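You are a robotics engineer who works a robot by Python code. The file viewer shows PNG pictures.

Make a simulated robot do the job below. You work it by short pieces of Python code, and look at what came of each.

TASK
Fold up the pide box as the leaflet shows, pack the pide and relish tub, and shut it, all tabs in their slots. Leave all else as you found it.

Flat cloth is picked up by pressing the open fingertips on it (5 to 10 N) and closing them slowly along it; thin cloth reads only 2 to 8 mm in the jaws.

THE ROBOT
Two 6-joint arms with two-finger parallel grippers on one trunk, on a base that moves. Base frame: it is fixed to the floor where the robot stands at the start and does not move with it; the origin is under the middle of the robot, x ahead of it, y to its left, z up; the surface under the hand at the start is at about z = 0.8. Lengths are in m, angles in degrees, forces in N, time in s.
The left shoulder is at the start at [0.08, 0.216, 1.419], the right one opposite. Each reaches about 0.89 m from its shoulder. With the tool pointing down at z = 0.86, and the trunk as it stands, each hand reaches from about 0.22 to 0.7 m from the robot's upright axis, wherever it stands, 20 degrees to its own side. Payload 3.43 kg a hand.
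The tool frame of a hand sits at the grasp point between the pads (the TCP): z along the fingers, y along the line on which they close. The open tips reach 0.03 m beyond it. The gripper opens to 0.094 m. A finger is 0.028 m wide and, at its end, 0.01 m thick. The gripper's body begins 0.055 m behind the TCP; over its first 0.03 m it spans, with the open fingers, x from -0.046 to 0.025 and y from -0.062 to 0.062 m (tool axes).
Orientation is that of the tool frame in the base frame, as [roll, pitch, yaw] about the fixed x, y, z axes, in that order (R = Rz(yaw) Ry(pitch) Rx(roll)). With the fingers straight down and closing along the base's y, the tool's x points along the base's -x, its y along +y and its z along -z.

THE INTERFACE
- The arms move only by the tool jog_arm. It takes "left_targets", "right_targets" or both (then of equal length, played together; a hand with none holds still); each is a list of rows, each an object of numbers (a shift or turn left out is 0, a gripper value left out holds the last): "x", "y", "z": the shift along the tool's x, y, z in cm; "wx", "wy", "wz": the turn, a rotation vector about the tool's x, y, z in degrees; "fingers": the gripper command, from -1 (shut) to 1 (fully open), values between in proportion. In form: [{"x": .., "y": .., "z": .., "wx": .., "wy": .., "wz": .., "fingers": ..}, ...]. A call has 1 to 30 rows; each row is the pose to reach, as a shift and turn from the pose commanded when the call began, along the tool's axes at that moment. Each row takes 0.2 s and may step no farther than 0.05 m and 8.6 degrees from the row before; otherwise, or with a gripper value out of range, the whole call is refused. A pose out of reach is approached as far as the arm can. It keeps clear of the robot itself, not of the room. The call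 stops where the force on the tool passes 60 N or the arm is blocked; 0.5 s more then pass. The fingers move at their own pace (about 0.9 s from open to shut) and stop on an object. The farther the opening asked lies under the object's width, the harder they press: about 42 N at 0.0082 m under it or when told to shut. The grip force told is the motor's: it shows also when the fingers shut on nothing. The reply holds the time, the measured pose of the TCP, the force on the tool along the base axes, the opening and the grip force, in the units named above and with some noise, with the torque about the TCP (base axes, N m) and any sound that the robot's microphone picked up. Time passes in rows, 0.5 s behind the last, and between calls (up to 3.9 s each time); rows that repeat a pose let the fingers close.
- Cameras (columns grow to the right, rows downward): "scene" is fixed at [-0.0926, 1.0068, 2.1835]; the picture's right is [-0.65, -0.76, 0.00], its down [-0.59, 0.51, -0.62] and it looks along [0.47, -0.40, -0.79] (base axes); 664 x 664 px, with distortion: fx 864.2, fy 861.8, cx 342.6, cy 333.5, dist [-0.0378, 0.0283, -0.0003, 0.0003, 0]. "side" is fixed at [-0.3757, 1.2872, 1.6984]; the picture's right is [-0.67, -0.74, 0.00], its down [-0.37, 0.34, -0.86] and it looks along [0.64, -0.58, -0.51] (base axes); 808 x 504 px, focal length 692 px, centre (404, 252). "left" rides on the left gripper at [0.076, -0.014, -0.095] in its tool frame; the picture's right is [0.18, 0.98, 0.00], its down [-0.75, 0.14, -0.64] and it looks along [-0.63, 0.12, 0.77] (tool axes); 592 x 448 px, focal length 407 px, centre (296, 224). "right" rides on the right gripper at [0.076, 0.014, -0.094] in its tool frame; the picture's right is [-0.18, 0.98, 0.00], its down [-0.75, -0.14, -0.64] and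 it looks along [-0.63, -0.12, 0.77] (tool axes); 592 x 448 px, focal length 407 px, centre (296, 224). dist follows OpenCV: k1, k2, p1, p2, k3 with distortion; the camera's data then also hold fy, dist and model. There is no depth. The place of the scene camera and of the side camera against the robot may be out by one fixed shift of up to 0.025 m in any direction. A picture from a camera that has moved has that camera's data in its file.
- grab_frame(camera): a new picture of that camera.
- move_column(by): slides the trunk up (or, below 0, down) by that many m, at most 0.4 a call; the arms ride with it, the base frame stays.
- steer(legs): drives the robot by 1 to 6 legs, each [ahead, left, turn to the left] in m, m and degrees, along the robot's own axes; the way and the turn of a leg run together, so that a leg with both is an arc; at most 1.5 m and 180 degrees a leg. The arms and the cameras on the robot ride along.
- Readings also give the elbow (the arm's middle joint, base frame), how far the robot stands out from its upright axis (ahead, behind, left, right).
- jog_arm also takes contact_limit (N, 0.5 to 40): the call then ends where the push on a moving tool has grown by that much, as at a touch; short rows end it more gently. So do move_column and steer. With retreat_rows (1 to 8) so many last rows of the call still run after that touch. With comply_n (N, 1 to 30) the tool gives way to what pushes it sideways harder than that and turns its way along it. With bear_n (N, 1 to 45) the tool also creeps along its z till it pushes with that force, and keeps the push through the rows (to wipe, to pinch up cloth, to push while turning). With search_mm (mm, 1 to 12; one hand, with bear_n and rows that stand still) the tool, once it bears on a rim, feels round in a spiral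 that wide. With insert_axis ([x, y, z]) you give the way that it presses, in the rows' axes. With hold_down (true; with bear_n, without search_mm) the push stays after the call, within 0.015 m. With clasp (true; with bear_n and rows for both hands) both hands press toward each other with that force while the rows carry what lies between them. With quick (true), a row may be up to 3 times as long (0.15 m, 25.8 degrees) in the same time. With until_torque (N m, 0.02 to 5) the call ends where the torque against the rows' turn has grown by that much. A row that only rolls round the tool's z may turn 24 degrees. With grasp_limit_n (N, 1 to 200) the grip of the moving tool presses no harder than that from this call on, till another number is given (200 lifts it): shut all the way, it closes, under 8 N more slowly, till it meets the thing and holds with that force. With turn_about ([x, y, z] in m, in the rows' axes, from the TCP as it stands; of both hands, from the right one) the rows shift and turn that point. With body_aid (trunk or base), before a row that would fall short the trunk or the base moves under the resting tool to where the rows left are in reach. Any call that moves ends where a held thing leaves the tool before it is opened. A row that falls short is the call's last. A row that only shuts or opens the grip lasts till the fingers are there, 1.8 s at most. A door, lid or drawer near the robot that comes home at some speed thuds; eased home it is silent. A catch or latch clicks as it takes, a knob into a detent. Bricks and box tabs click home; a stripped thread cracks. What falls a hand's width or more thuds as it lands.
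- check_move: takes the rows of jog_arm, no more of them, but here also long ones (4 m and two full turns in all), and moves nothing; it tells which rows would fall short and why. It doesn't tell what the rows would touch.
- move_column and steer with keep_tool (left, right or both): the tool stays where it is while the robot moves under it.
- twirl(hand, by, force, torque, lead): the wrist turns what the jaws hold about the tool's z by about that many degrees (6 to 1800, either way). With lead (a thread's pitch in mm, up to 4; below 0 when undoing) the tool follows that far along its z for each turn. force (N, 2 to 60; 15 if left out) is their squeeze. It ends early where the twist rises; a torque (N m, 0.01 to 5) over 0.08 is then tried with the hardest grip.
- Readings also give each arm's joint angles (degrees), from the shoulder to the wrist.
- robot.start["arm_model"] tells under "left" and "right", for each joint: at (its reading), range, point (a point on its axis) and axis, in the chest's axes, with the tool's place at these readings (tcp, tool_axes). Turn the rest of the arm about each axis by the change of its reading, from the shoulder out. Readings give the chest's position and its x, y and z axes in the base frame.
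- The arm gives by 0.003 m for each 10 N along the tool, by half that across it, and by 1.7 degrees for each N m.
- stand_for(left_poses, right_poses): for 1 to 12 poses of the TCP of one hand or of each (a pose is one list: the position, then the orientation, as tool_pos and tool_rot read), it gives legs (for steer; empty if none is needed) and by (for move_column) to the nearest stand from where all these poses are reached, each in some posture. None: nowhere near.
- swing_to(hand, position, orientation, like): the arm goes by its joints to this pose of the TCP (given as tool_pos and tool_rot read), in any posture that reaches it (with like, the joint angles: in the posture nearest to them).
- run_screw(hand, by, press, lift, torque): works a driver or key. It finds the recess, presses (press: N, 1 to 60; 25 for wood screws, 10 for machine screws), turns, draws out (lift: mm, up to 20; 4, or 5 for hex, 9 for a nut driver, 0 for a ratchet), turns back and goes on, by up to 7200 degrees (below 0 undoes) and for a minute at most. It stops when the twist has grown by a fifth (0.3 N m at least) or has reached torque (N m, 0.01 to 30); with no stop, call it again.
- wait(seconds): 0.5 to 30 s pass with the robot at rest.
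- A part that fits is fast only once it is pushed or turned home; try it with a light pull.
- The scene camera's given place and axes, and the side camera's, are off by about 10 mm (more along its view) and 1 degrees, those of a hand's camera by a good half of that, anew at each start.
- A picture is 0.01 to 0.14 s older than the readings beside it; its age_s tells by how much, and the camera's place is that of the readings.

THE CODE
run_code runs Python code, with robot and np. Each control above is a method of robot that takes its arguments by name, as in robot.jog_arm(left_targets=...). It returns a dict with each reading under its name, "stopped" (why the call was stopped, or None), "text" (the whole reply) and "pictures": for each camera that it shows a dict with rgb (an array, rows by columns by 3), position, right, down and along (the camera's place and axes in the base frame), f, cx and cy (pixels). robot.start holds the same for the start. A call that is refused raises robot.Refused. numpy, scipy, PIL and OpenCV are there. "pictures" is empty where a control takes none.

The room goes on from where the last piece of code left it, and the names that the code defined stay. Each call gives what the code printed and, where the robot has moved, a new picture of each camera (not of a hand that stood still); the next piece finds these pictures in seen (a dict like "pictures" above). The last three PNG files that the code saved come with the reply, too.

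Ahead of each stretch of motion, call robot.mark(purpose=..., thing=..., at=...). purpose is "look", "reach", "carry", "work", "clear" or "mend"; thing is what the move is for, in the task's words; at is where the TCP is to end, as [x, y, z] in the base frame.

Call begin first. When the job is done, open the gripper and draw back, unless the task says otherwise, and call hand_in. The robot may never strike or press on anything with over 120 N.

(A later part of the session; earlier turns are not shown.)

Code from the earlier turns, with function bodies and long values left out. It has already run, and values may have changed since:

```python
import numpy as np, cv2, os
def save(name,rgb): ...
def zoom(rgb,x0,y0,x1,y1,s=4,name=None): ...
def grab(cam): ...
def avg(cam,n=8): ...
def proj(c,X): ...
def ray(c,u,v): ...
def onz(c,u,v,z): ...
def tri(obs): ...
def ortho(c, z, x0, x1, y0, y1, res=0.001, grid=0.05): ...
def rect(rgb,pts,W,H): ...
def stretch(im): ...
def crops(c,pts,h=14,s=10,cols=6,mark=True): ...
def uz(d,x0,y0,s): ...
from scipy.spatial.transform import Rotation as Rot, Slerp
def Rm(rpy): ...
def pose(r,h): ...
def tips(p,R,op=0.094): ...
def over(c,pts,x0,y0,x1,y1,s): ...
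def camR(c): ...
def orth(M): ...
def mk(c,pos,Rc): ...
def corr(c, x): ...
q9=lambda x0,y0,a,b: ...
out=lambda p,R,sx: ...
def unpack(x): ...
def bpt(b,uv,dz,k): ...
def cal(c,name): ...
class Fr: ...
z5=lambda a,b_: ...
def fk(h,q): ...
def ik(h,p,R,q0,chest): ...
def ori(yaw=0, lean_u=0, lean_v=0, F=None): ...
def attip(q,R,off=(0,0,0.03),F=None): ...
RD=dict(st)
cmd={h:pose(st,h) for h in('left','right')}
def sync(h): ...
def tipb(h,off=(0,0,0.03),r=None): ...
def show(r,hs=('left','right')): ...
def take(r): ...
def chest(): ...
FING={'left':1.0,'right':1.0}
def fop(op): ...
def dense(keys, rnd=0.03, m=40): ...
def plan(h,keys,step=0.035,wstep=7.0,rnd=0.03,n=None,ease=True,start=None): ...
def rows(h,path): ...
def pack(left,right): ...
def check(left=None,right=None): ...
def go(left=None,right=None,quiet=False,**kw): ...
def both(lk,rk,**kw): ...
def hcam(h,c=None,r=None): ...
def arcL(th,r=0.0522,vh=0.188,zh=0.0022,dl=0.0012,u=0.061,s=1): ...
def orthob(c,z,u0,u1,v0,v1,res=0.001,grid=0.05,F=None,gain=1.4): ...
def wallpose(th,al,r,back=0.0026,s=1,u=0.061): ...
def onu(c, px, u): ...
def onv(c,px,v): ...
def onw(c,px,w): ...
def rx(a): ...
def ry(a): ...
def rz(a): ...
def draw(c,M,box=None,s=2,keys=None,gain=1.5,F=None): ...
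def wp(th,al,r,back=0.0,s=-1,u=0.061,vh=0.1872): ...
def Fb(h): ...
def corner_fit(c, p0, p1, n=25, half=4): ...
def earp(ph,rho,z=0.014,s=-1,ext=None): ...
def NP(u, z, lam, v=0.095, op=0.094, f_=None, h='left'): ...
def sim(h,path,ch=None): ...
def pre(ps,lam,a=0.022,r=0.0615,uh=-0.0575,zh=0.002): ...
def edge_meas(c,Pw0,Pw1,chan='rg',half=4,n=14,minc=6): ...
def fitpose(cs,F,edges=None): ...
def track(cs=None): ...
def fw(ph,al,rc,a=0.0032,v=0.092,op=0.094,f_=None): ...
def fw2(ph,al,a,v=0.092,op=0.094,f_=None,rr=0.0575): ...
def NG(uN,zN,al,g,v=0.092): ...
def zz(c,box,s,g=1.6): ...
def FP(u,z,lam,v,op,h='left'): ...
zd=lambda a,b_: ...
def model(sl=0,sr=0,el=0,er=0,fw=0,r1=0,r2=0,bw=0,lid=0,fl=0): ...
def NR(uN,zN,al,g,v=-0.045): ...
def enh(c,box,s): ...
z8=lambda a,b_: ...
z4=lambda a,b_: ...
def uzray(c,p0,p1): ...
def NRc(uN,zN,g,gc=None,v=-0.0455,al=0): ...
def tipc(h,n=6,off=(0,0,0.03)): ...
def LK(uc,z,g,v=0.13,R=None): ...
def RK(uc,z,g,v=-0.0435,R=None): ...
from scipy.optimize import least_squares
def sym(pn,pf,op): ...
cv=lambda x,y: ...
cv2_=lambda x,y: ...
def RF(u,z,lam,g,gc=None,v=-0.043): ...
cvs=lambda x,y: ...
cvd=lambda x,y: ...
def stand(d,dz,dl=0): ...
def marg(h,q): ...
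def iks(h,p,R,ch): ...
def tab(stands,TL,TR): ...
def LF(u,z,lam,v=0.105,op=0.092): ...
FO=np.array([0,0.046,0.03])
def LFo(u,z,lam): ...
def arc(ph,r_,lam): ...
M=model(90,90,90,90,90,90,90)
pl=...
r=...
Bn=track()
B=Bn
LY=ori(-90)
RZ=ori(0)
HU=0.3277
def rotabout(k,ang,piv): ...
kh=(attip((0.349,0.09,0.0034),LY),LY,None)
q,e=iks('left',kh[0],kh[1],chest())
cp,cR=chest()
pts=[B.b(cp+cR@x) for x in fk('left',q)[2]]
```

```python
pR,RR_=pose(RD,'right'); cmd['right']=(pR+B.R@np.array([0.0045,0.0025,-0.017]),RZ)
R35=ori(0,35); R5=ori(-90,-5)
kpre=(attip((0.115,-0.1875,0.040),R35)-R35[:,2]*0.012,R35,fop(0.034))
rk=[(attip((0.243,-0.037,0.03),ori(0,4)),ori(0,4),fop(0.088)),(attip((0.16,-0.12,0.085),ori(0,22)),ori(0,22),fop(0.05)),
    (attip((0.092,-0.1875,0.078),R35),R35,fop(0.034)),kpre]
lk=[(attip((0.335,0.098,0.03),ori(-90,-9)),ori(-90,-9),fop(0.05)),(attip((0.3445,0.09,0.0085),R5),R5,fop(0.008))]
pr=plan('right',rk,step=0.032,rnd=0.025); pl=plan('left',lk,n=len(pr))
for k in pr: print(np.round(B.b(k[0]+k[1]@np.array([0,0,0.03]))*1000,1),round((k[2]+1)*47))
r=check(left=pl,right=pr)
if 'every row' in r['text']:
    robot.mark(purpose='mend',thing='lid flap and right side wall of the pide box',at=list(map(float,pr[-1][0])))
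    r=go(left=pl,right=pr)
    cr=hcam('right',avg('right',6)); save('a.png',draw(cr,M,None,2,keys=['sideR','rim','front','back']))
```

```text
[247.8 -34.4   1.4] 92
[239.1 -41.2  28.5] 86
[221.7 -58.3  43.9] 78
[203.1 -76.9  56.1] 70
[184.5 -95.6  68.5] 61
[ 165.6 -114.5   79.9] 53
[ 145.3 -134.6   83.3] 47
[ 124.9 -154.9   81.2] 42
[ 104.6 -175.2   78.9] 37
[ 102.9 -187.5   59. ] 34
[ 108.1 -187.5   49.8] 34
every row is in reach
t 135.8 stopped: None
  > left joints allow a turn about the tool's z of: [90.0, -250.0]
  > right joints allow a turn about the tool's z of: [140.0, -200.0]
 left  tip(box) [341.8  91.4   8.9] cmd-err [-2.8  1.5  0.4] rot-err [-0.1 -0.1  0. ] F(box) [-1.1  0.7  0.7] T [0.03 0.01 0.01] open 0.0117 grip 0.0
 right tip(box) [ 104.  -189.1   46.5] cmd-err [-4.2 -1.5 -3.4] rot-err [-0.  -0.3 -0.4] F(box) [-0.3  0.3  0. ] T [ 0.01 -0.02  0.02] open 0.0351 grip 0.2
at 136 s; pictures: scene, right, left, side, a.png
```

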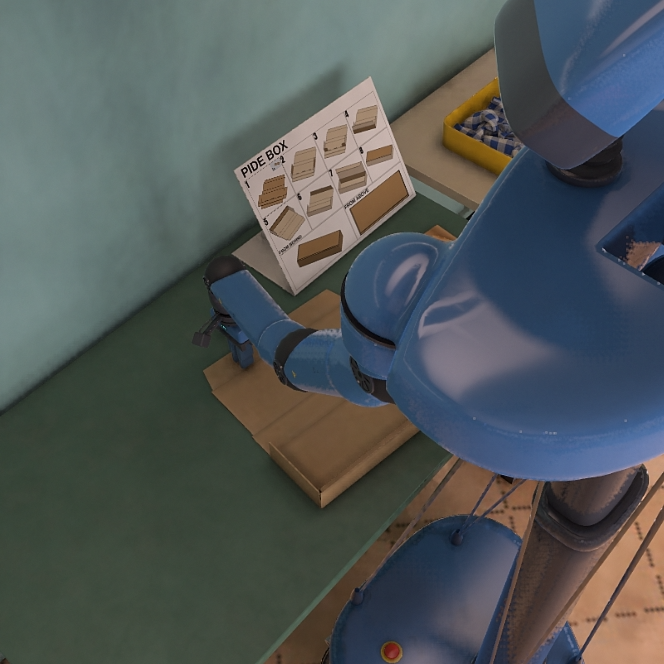

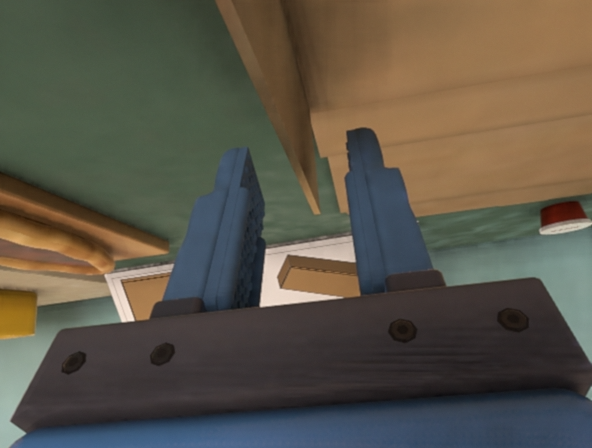

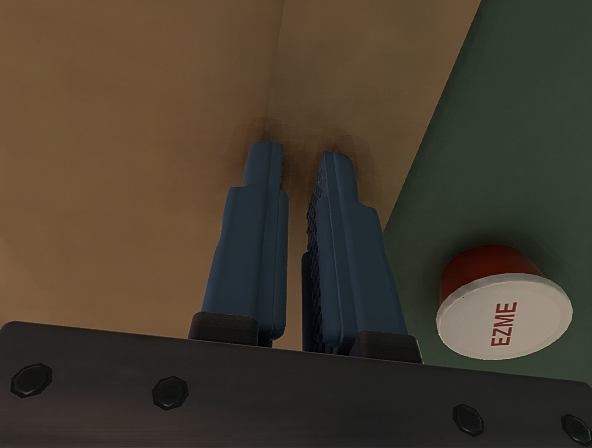

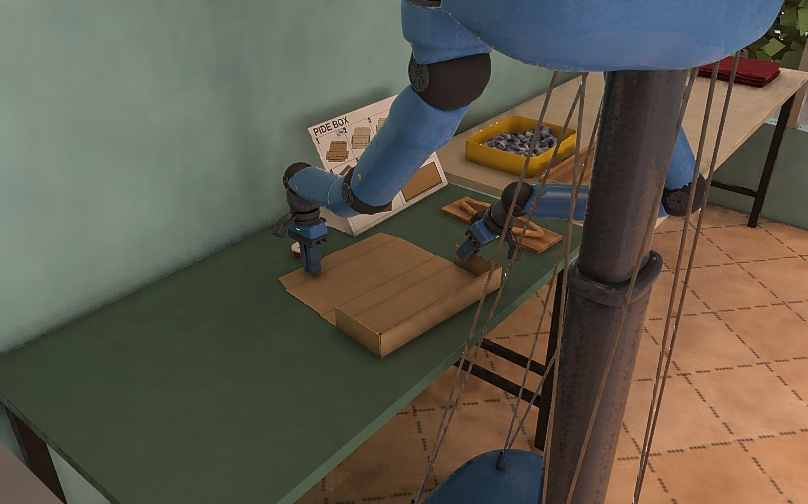

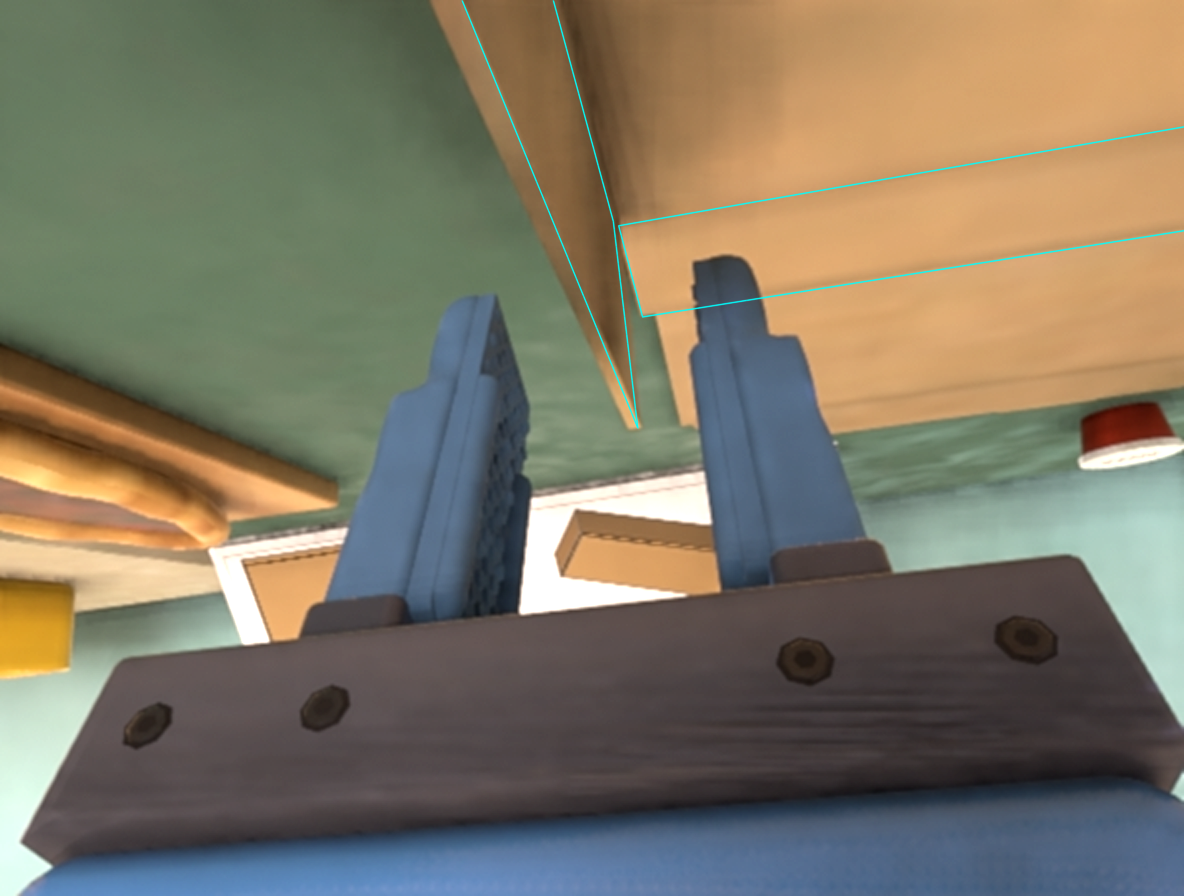

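```python
TUBL=hcam('left',avg('left',6)); PIDE_R1=cr
sync('right')
kh=(attip((0.3490,0.09,0.003),R5),R5,fop(0.008))
robot.mark(purpose='work',thing='hold the lid flap down',at=list(map(float,kh[0])))
r=go(left=[kh]*5,bear_n=28,hold_down=True)
eo=(pose(RD,'right')[0]-cmd['right'][0]); print(eo@B.R)
kg=(B.w((0.101,-0.1882,0.056))-eo,R35,fop(0.02))
pr=plan('right',[kg],n=3,ease=False)+[(kg[0],R35,-1.0)]*2
robot.mark(purpose='reach',thing='right side wall of the pide box',at=list(map(float,kg[0])))
r=go(right=pr,grasp_limit_n=30)
print(B.b(pose(RD,'right')[0]))
```

```text
t 137.0 stopped: None
  > left_mean force: [-7.08, 1.75, 25.56]
  > left_still pressing with: 28
  > right_mean force: [0.1, 0.26, 0.14]
  > left joints allow a turn about the tool's z of: [90.0, -250.0]
 left  tip(box) [346.1  91.3   2.6] cmd-err [-3.2  1.3 -0.4] rot-err [-0.1 -0.5  0.1] F(box) [-8.8  2.3 30.7] T [0.08 0.04 0.04] open 0.0077 grip 0.1
 right tip(box) [ 100.2 -188.6   49. ] cmd-err [-3.8  0.5  2.5] rot-err [-0.1  0.2 -0.2] F(box) [-0.5  0.4 -0.8] T [-0.01 -0.01 -0.01] open 0.0341 grip 0.1
[-0.00378409  0.00052976  0.0025    ]
t 139.0 stopped: None
  > left_mean force: [-8.24, 1.81, 29.76]
  > left_still pressing with: 28
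  > right_mean force: [0.24, 1.11, -0.53]
  > right joints allow a turn about the tool's z of: [140.0, -200.0]
 left  tip(box) [346.2  91.2   2.6] cmd-err [ 0.2 -0.1  0. ] rot-err [-0.   0.1 -0. ] F(box) [-8.4  2.4 30.1] T [0.05 0.06 0.03] open 0.0077 grip 0.1
 right tip(box) [ 118.2 -189.3   32.2] cmd-err [-3.8 -0.6  3.2] rot-err [ 0.3 -0.1 -0.3] F(box) [ 0.2  0.6 -0.5] T [ 0.13 -0.02  0.05] open 0.0062 grip 31.3
[ 0.10099679 -0.18936774  0.0567    ]
at 139 s; pictures: scene, right, left, side
```

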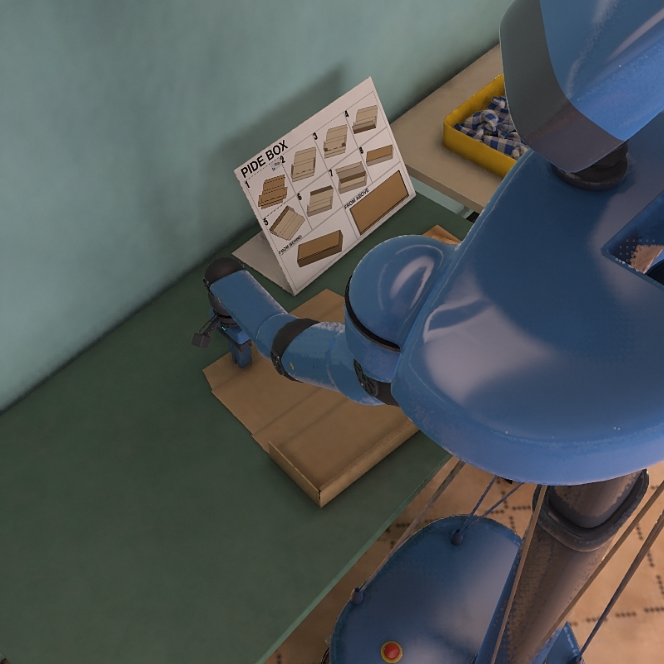

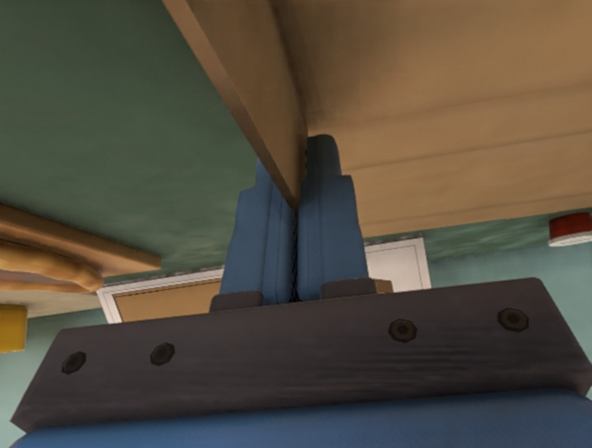

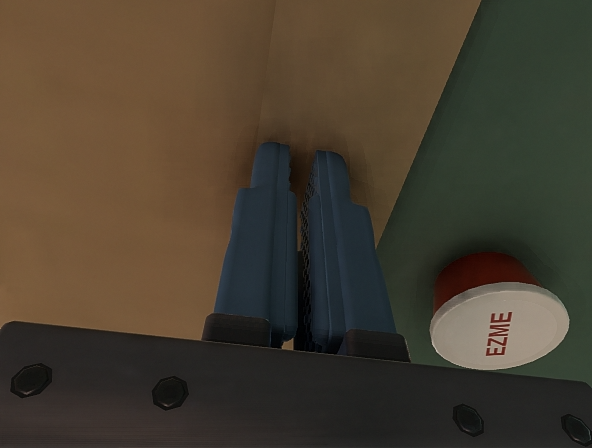

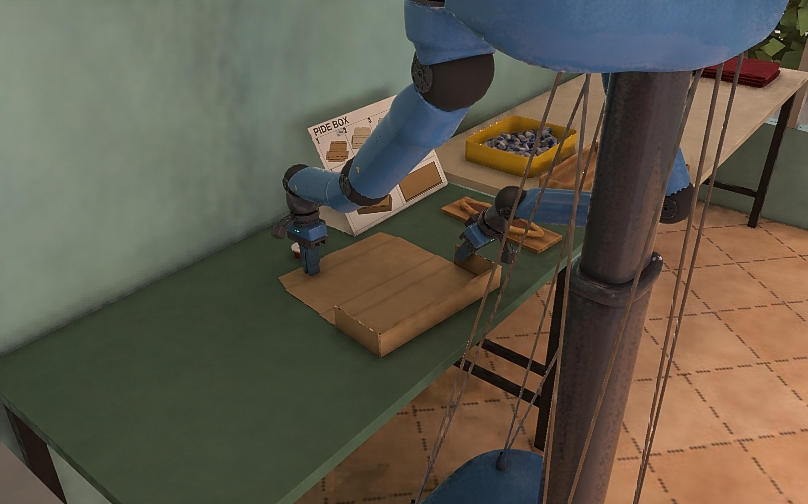

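```python
pa,Ra=pose(RD,'right'); eo=pa-cmd['right'][0]; Rc=cmd['right'][1]
def tipk(a):
    k=rotabout((pa,Rc,-1.0),a,(HU,0,0.002)); return (k[0]-eo,k[1],-1.0)
pr=[tipk(a) for a in (1.5,5,10,15,20,25,29,31.5,32.5)]
r=check(right=pr)
if 'every row' not in r['text']:
    pr=[tipk(a) for a in (1.5,5,10,15,20,25,28.5,30.5)]; r=check(right=pr)
if 'every row' in r['text']:
    robot.mark(purpose='work',thing='lid flap crease of the pide box (break it in)',at=list(map(float,pr[-1][0])))
    r=go(right=pr)
    print(B.b(pose(RD,'right')[0]))
```

```text
every row is in reach
t 141.2 stopped: None
  > left_still pressing with: 28
  > right joints allow a turn about the tool's z of: [0.0, 0.0]
 left  tip(box) [347.2  90.5   2.4] cmd-err [ 1.1 -0.8 -0.2] rot-err [ 0.1 -0.1  0.4] F(box) [-5.5  2.7 26.6] T [ 0.07 -0.03  0.17] open 0.0079 grip 0.1
 right tip(box) [ 166.9 -189.8  137.1] cmd-err [-4.1 -1.   0.4] rot-err [-0.  -0.  -0.1] F(box) [-2.6  0.4 -2.3] T [0.16 0.18 0.03] open 0.0062 grip 30.9
[ 0.16562055 -0.18977876  0.1671    ]
at 141 s; pictures: scene, right, side
```

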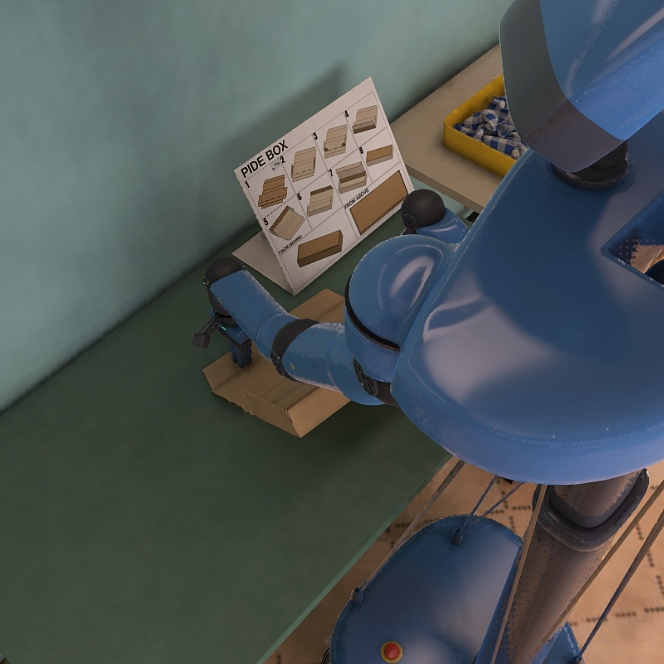

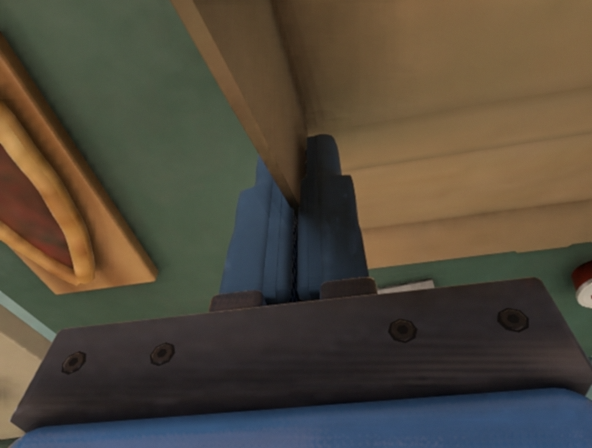

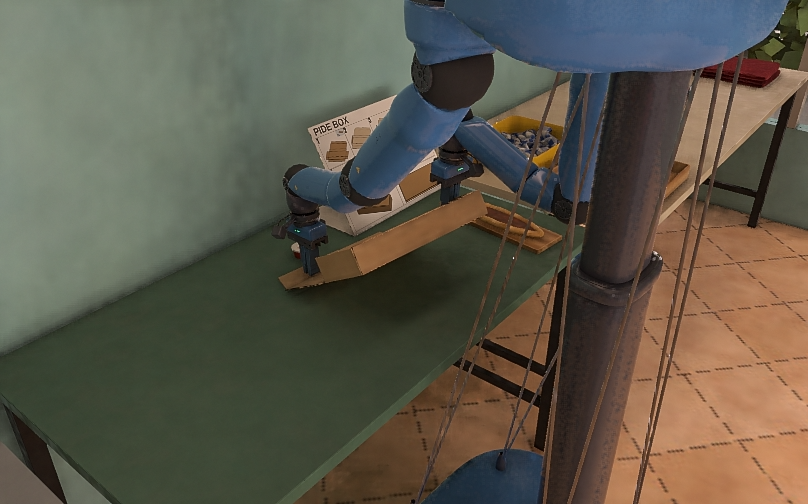

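```python
cd=cal(avg('side',8),'side'); cs=cal(avg('scene',8),'scene'); cr=hcam('right',avg('right',6)); PIDE_R2=cr; cl=hcam('left',avg('left',4))
def tipped(af,al,ab):
    # flap flat; af, al, ab: bends of flap, lid and back creases
    Mm=model(90,90,90,90,90,90,90,ab,al,af); P=Mm['flap']; out={}
    Rr=Rot.from_euler('y',ab+al+af,degrees=True).as_matrix(); o=np.array([P[0][0],0,P[0][2]])
    for k,v in Mm.items(): out[k]=(v-o)@Rr.T+[HU,0,0.002]
    return out
Mt=tipped(31,2,0)
save('a.png',draw(cd,Mt,(270,160,500,310),7,keys=['front','sideL','sideR','lid','flap','back']))
save('b.png',np.hstack([draw(cs,Mt,(190,330,360,450),6,keys=['front','sideL','lid','flap','back']),draw(cl,Mt,None,1.6,keys=['lid','flap','back'])[:720]]) if False else draw(cs,Mt,(190,330,360,450),7,keys=['front','sideL','lid','flap','back']))
save('c.png',np.hstack([draw(cl,Mt,None,1.6,keys=['lid','flap','back']),draw(cr,Mt,None,1.6,keys=['lid','flap','back','sideR'])]))
```

```text
at 141 s; pictures: a.png, b.png, c.png
```

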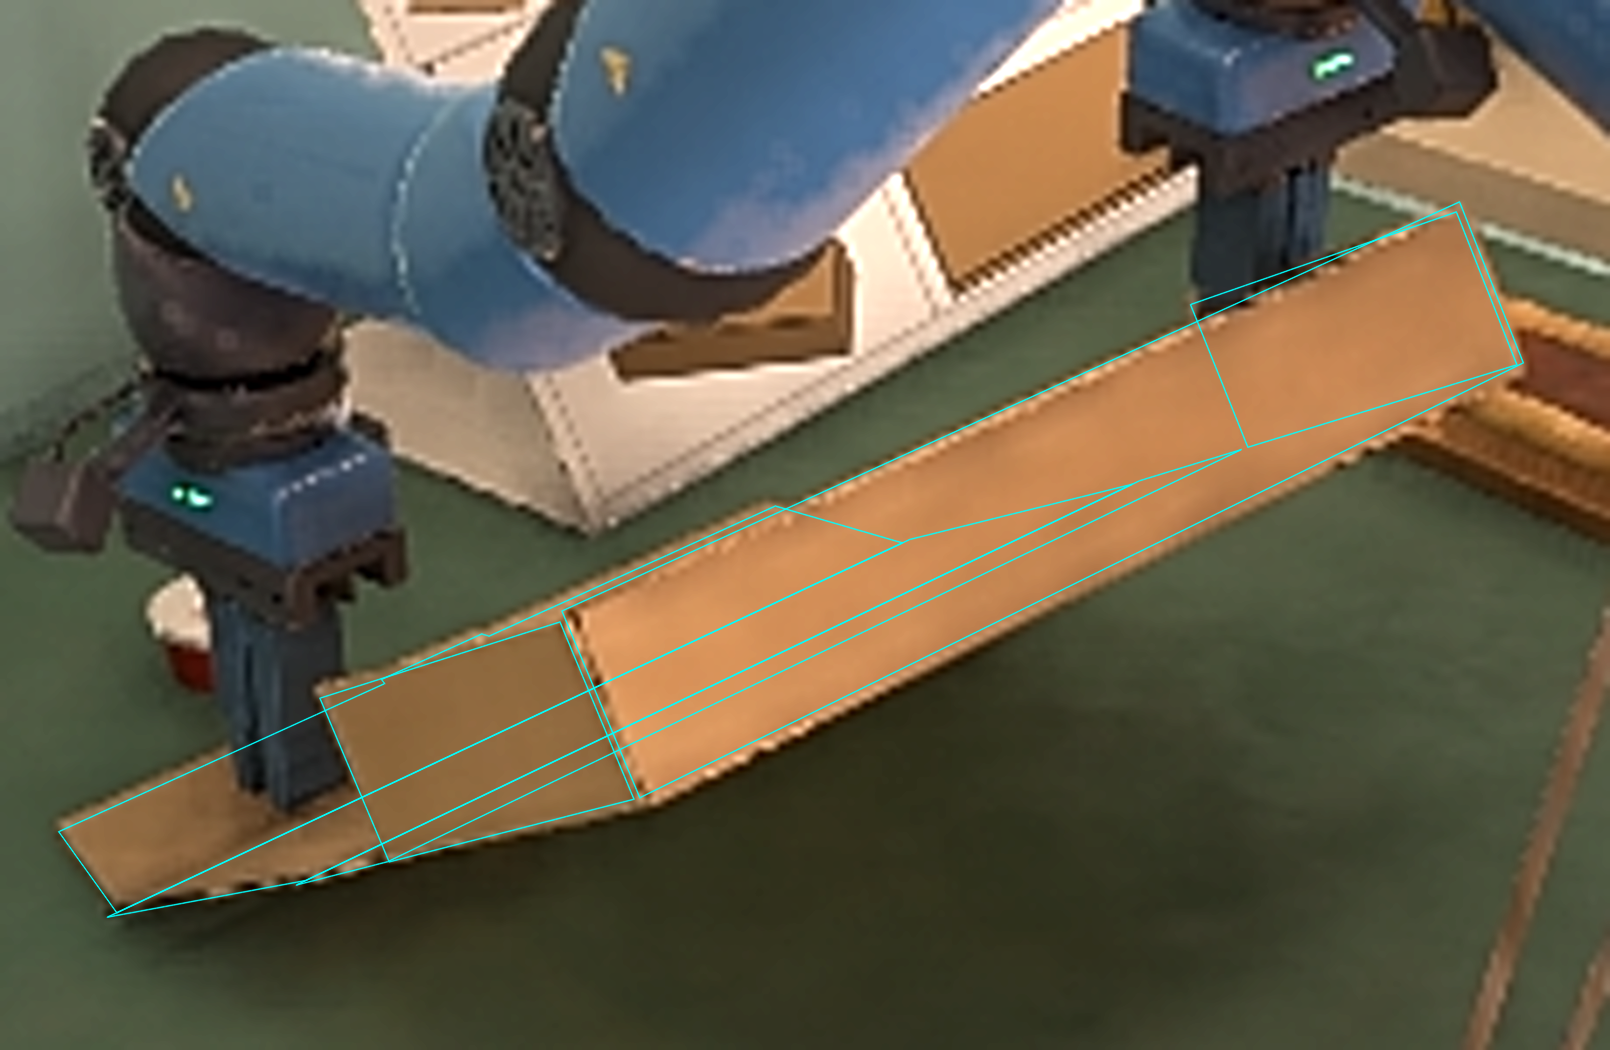

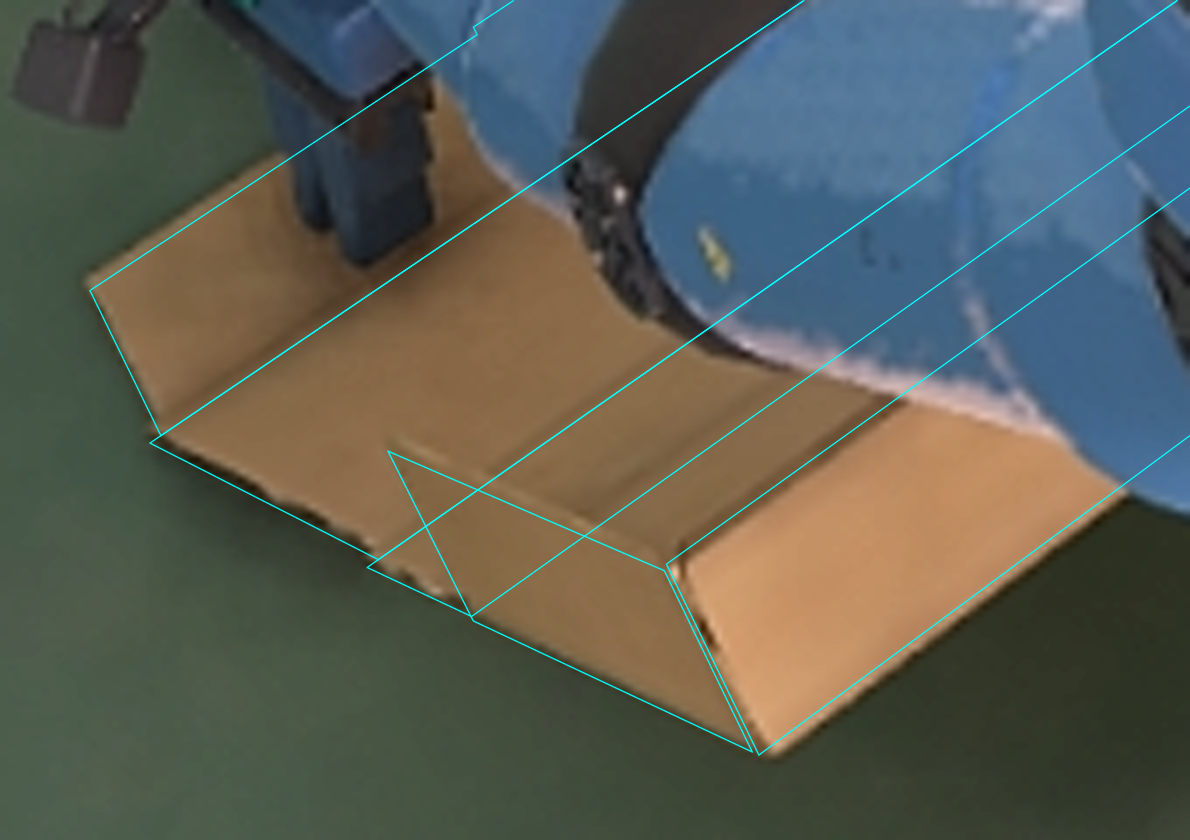

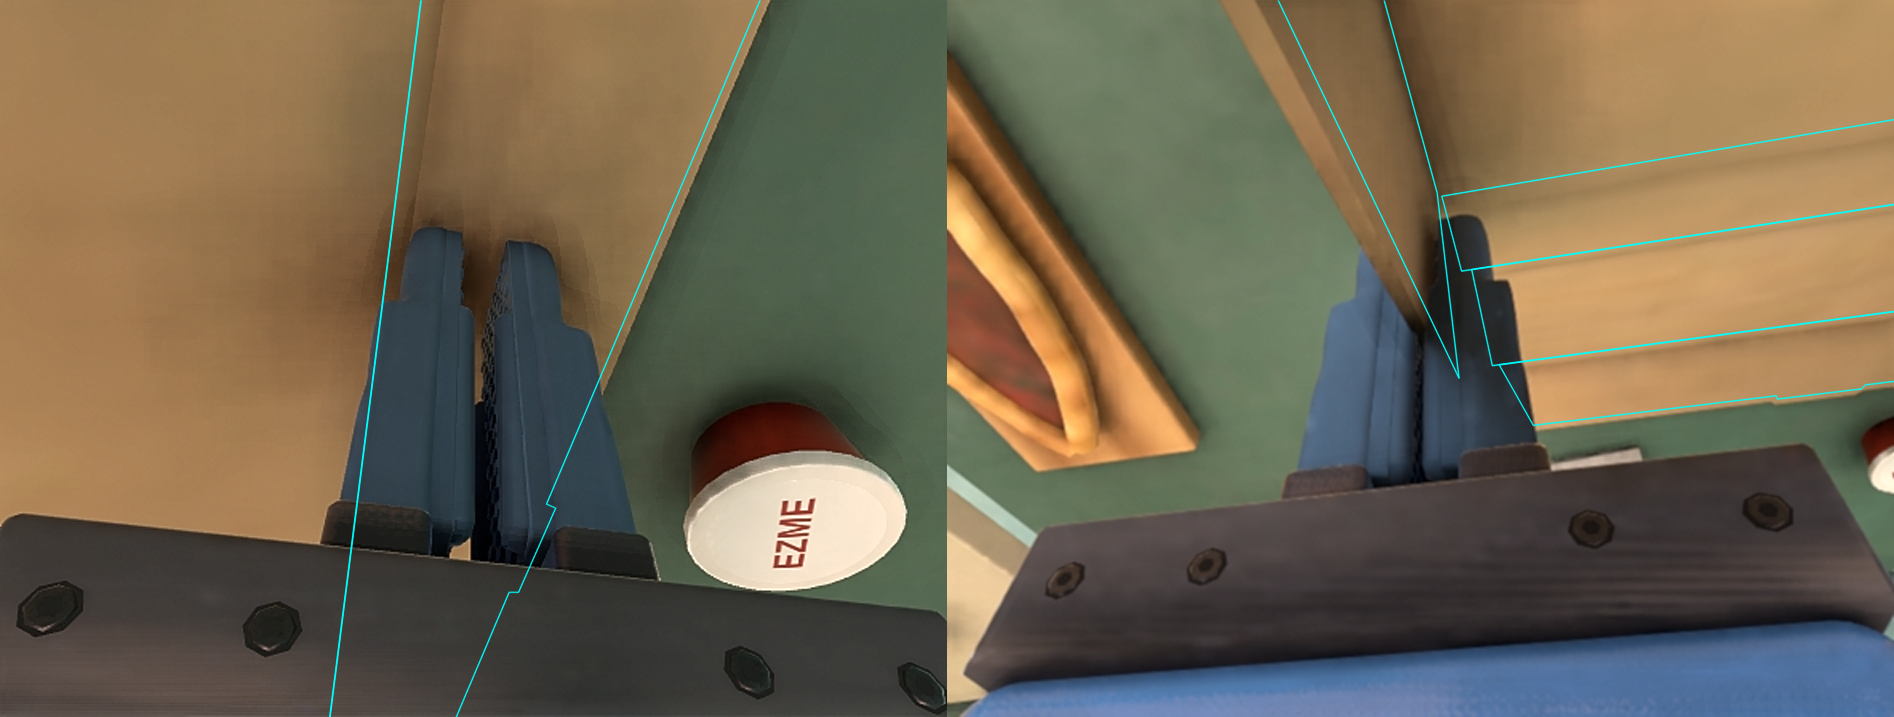

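```python
pL,RL=pose(RD,'left'); cmd['left']=(pL+B.R@np.array([0.002,-0.001,-0.012]),R5)
def tipk2(a,f,g=-1.0):
    k=rotabout((pa,Rc,-1.0),a,(HU,0,0.002)); return (k[0]-eo*f,k[1],g)
pr=[tipk2(30,1),tipk2(25.5,1),tipk2(20.5,1),tipk2(16,0.8),tipk2(12,0.2),tipk2(7.5,0),tipk2(3.5,0),tipk2(1,0),tipk2(0.2,0),tipk2(0.2,0,fop(0.03)),tipk2(0.2,0,fop(0.032))]
R22=ori(0,22)
rk=[(attip((0.104,-0.188,0.08),ori(0,30)),ori(0,30),fop(0.036)),(attip((0.17,-0.115,0.082),ori(0,15)),ori(0,15),fop(0.06)),(attip((0.247,-0.036,0.035),RZ),RZ,1.0),(attip((0.25,-0.036,0.009),RZ),RZ,1.0)]
pr+=plan('right',rk,step=0.034,rnd=0.025,start=pr[-1])
l0=(cmd['left'][0],R5,FING['left'])
l1=(attip((0.347,0.091,0.006),R5),R5,FING['left'])
pl=[l0,l0,l0,l1]+plan('left',[(attip((0.347,0.095,0.036),ori(-90,-7)),ori(-90,-7),fop(0.04)),LF(0.389,0.028,-8)],start=l1,n=7,rnd=0.012)
print(len(pr),len(pl))
r=check(left=pl,right=pr)
if 'every row' in r['text']:
    robot.mark(purpose='reach',thing='lid of the pide box (set the box down, hold the lid again)',at=list(map(float,pr[-1][0])))
    r=go(left=pl,right=pr,grasp_limit_n=200)
    cd=cal(avg('side',8),'side'); cl=hcam('left',avg('left',6))
    M=model(90,90,90,90,90,90,90,0,0,13)
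    save('a.png',draw(cd,M,(270,200,510,365),6,keys=['front','sideL','sideR','lid','flap','back']))
    save('b.png',draw(cl,M,None,2,keys=['lid','flap','back']))
```

```text
21 11
every row is in reach
t 145.8 stopped: None
  > left joints allow a turn about the tool's z of: [90.0, -250.0]
  > right joints allow a turn about the tool's z of: [140.0, -200.0]
 left  tip(box) [340.9 104.7  36.6] cmd-err [-2.5 -0.3  2.2] rot-err [0.1 0.1 0. ] F(box) [ 0.1 -0.9  0.5] T [ 0.01  0.03 -0.03] open 0.0942 grip 0.0
 right tip(box) [250.1 -36.8  11.1] cmd-err [ 0.1 -0.8  2.1] rot-err [-0.1  0.  -0.3] F(box) [0.1 0.1 0.8] T [0.05 0.01 0.  ] open 0.094 grip 0.0
at 146 s; pictures: scene, right, left, side, a.png, b.png
```

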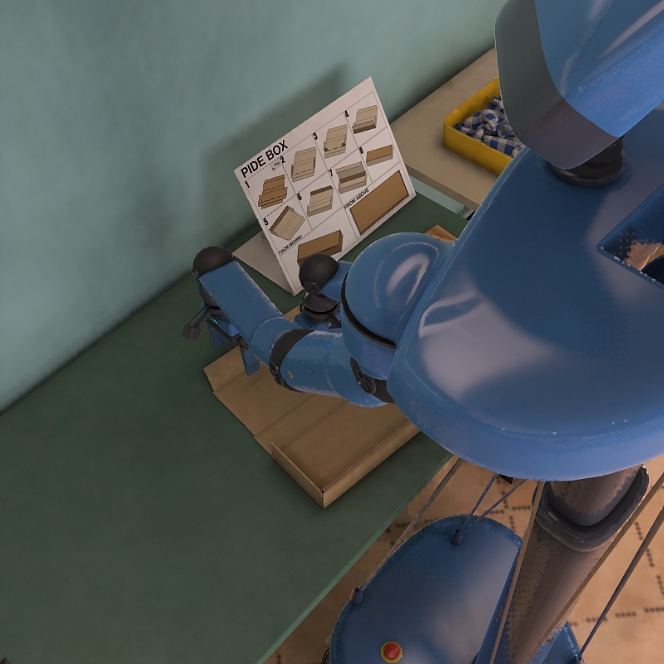

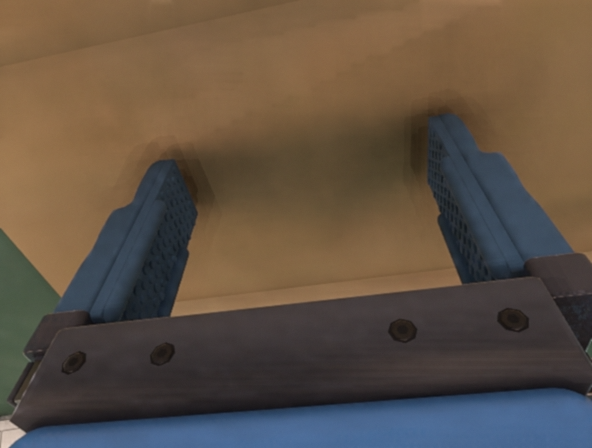

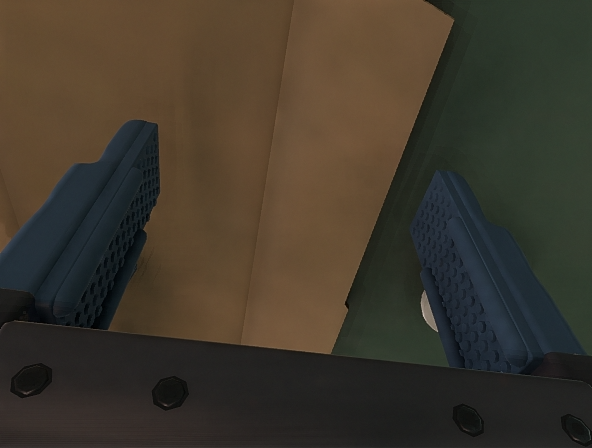

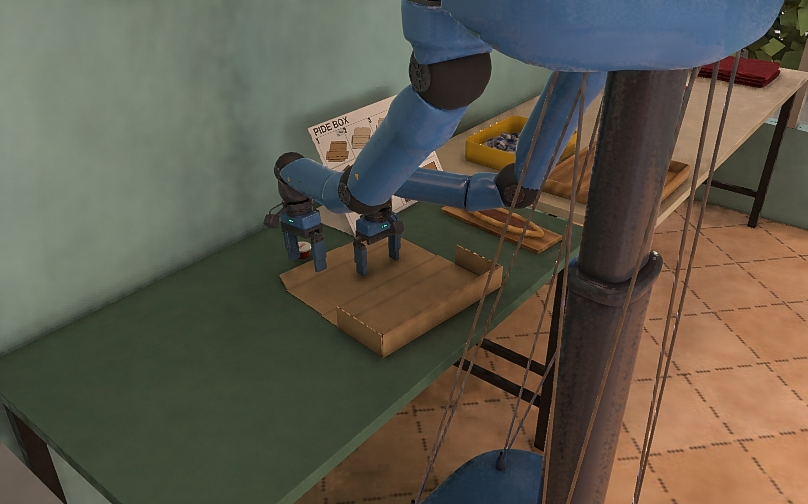

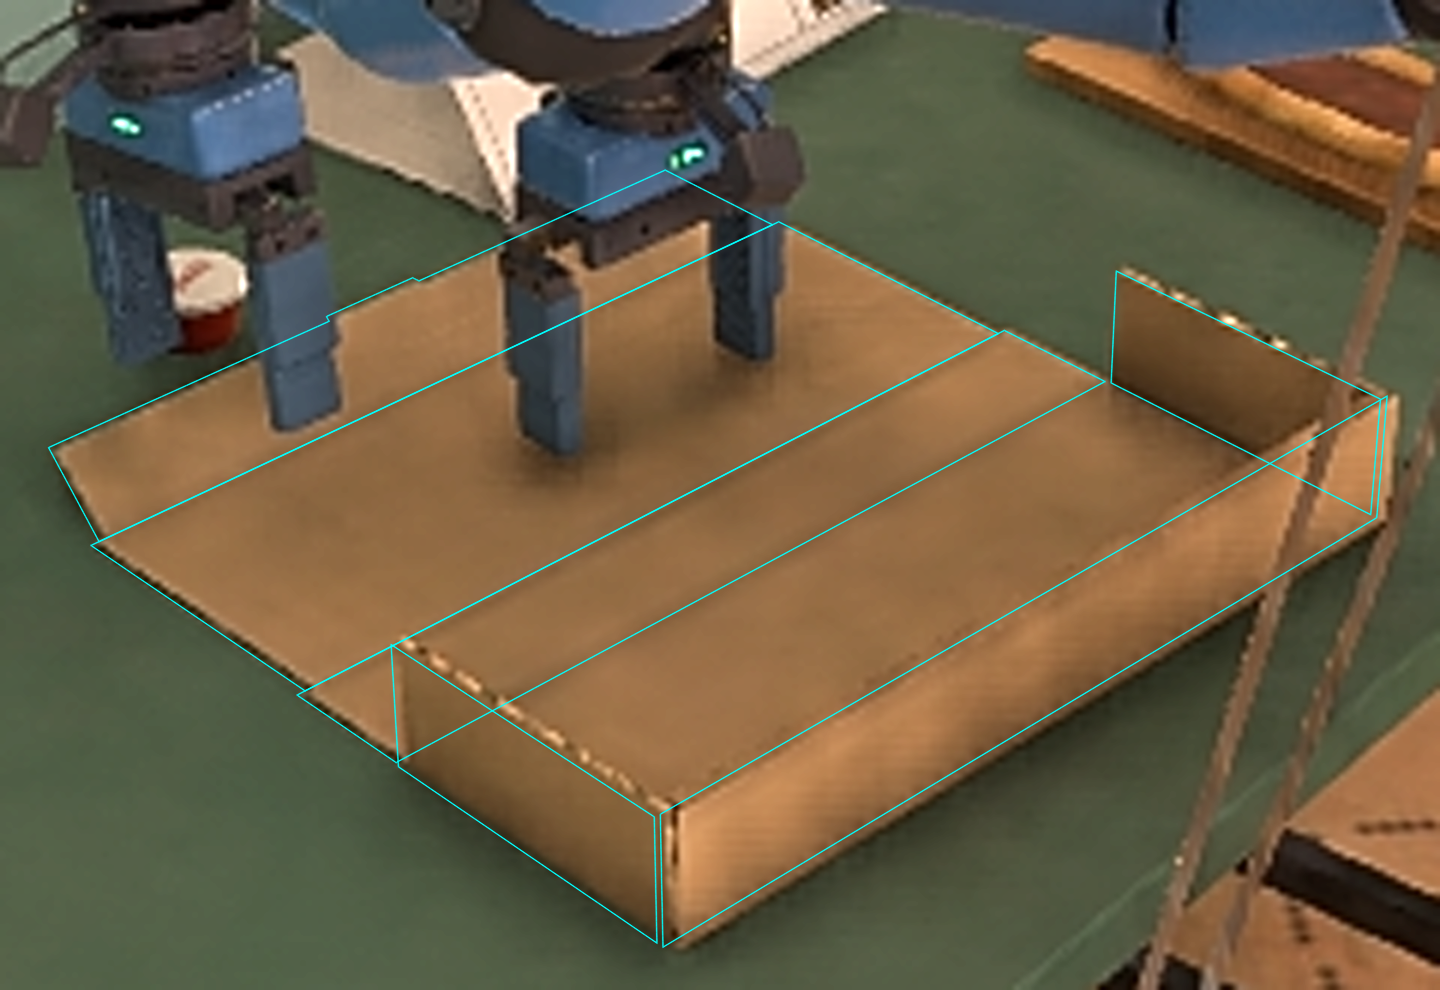

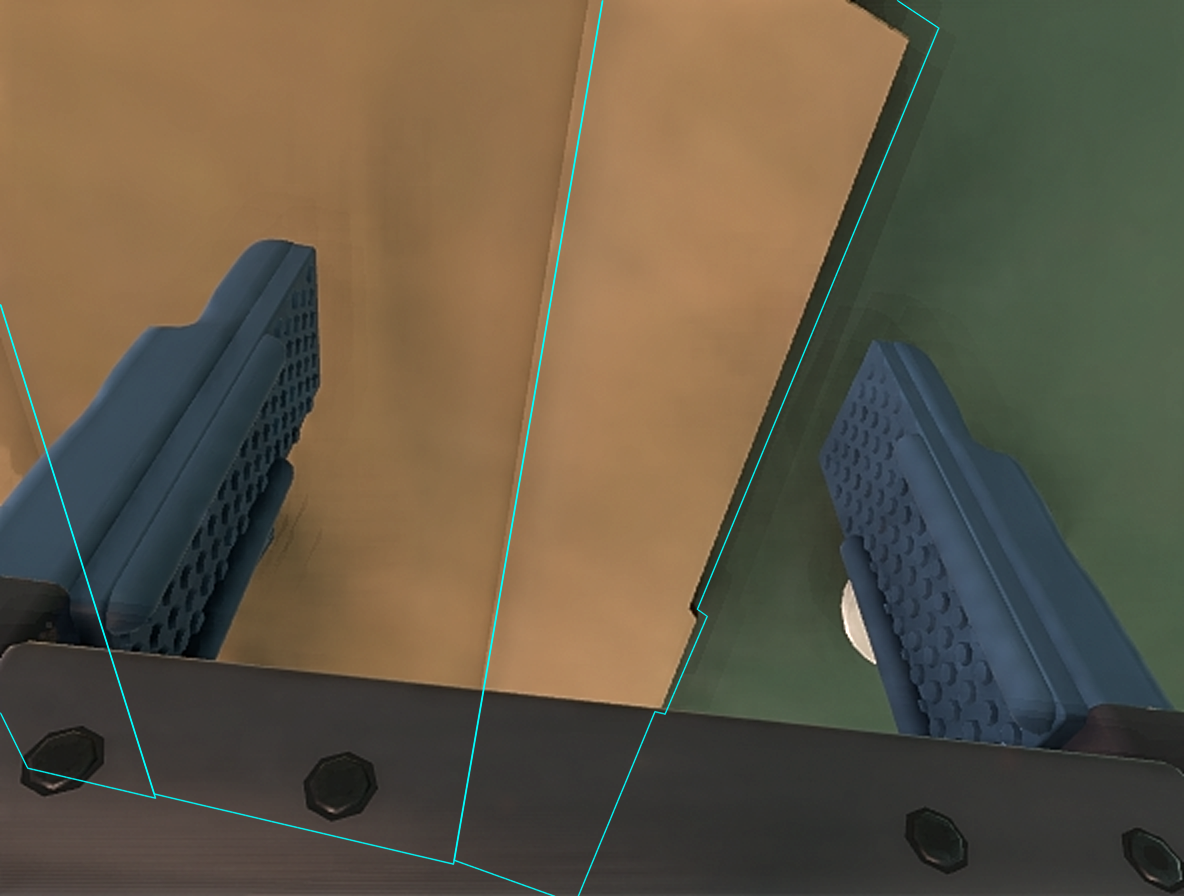

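```python
from scipy.ndimage import map_coordinates
TH=0.0013
def slabs(Mm,keys=None):
    S={}
    for k,P in Mm.items():
        if k.startswith('ear') or (keys and k not in keys): continue
        n=np.cross(P[1]-P[0],P[-1]-P[0]); n/=np.linalg.norm(n); S[k]=(P+n*TH,P-n*TH)
    return S
def samples(Mm,step=0.008):
    out=[]
    for k,(A,Bb) in slabs(Mm).items():
        for s_,P in enumerate((A,Bb)):
            for i in range(len(P)):
                L=np.linalg.norm(P[(i+1)%len(P)]-P[i])
                if L<0.02: continue
                for t in np.arange(0.005,L-0.004,step)/L: out.append((k,s_,i,t))
    return out
def spts(Mm,sm):
    S=slabs(Mm); X=[];D=[]
    for k,s_,i,t in sm:
        P=S[k][s_]; a,b_=P[i],P[(i+1)%len(P)]; X.append(a+(b_-a)*t); D.append((b_-a)/np.linalg.norm(b_-a))
    return np.array(X),np.array(D)
def sil(c,Mm,F,sm,rad):
    H,W=c['rgb'].shape[:2]; X,D=spts(Mm,sm); Xw=F.w(X)
    front=(Xw-c['position'])@c['along']>0.03
    q=proj(c,Xw); q2=proj(c,F.w(X+D*0.001)); t=q2-q; t/=np.linalg.norm(t,axis=1)[:,None]+1e-9; n=np.c_[t[:,1],-t[:,0]]
    ss=4; mask=np.zeros((H*ss,W*ss),np.uint8)
    for k,(A,Bb) in slabs(Mm).items():
        polys=[A,Bb]+[np.array([A[i],A[(i+1)%len(A)],Bb[(i+1)%len(A)],Bb[i]]) for i in range(len(A))]
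        for P in polys:
            L=np.vstack([np.linspace(a,b_,12) for a,b_ in zip(P,np.roll(P,-1,0))]); Lw=F.w(L); Lw=Lw[(Lw-c['position'])@c['along']>0.01]
            if len(Lw)>2: cv2.fillPoly(mask,[np.int32(np.clip((proj(c,Lw)+.5)*ss-.5,-2e4,2e4)*16)],1,8,4)
    def mk_(p):
        p=np.round((p+.5)*ss-.5).astype(int); ok=(p[:,0]>=0)&(p[:,0]<W*ss)&(p[:,1]>=0)&(p[:,1]<H*ss); o=np.ones(len(p)); o[ok]=mask[p[ok,1],p[ok,0]]; return o
    a=mk_(q+n*0.5)+mk_(q+n*2.5); b_=mk_(q-n*0.5)+mk_(q-n*2.5)
    sg=np.where((a==0)&(b_>0),1,np.where((b_==0)&(a>0),-1,0)); n=n*sg[:,None]
    im=c['rgb'].astype(float); res=[]; s=np.arange(-rad-2,rad+2.01,0.25)
    for j in np.where((sg!=0)&front)[0]:
        P=q[j]+s[:,None]*n[j]
        if P.min()<1 or P[:,0].max()>W-2 or P[:,1].max()>H-2: continue
        pr_=np.stack([map_coordinates(im[...,ch],[P[:,1],P[:,0]],order=1) for ch in range(3)],1)
        f=(pr_[:,0]-pr_[:,1])/(pr_.sum(1)+5); blue=pr_[:,2]>pr_[:,1]*1.02
        if blue.any() or f[:4].mean()<0.045 or f[-4:].mean()>-0.01: continue
        d=pr_[:,0]-pr_[:,1]; i0=np.where(f>0.02)[0].max(); lo=max(i0-10,0); hi=min(i0+8,len(s)-1)
        th=(d[lo:lo+3].mean()+d[hi-2:hi+1].mean())/2; ii=[i for i in range(lo,hi) if d[i]>=th>d[i+1]]
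        if not ii: continue
        i=ii[-1]; e=s[i]+0.25*(d[i]-th)/(d[i]-d[i+1]); res.append((j,q[j]+e*n[j],n[j]))
    return res
ANG=dict(sl=90,sr=90,el=90,er=90,fw=90,r1=90,r2=90,bw=0,lid=0,fl=13)
def fitbox(cams,free=(),F=None,ang=None,pose_free=True,rads=(5,3,2),only=None):
    F=F or B; ang=dict(ang or ANG); x=np.r_[0,0,0,[ang[k] for k in free]].astype(float)
    def un(x):
        a=dict(ang); a.update(zip(free,x[3:])); s_=1 if pose_free else 0
        o=F.w((x[0]/1000*s_,x[1]/1000*s_,0)); return Fr(o[0],o[1],F.o[2],F.a+np.radians(x[2])*s_),a
    sm=samples(model(**ang))
    if only: sm=[s for s in sm if s[0] in only]
    for rad in rads:
        Fx,a=un(x); Mm=model(**a); ob=[]
        for c in cams:
            sc=1 if np.linalg.norm(c['position']-F.o)>0.8 else 4
            ob.append((c,sil(c,Mm,Fx,sm,rad*sc),sc))
        def f(x):
            Fx,a=un(x); X=Fx.w(spts(model(**a),sm)[0]); r=[]
            for c,o,sc in ob:
                if o: r.append(np.sum((proj(c,X[[j for j,_,_ in o]])-np.array([p for _,p,_ in o]))*np.array([n for _,_,n in o]),1)/sc)
            return np.r_[np.concatenate(r),x[:3]*0.01]
        s=least_squares(f,x,loss='soft_l1',f_scale=0.4); x=s.x
    Fx,a=un(x); print('fit',np.round(x,2),free,[len(o) for _,o,_ in ob],'rms',round(np.sqrt(np.mean(s.fun**2)),2)); return Fx,a
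cs=cal(avg('scene',6),'scene'); cr=hcam('right',avg('right',4))
Bn,A_=fitbox([cs,cd],('fl',)); Bn2,A2=fitbox([cs,cd,cl],('fl',))
save('a.png',draw(cl,model(**A2),None,2,keys=['lid','flap','back'],F=Bn2))
```

```text
fit [-2.98 -3.97  0.43 13.44] ('fl',) [118, 189] rms 0.38
fit [-2.52 -3.92  0.41 12.87] ('fl',) [122, 187, 44] rms 0.37
at 146 s; pictures: a.png
```

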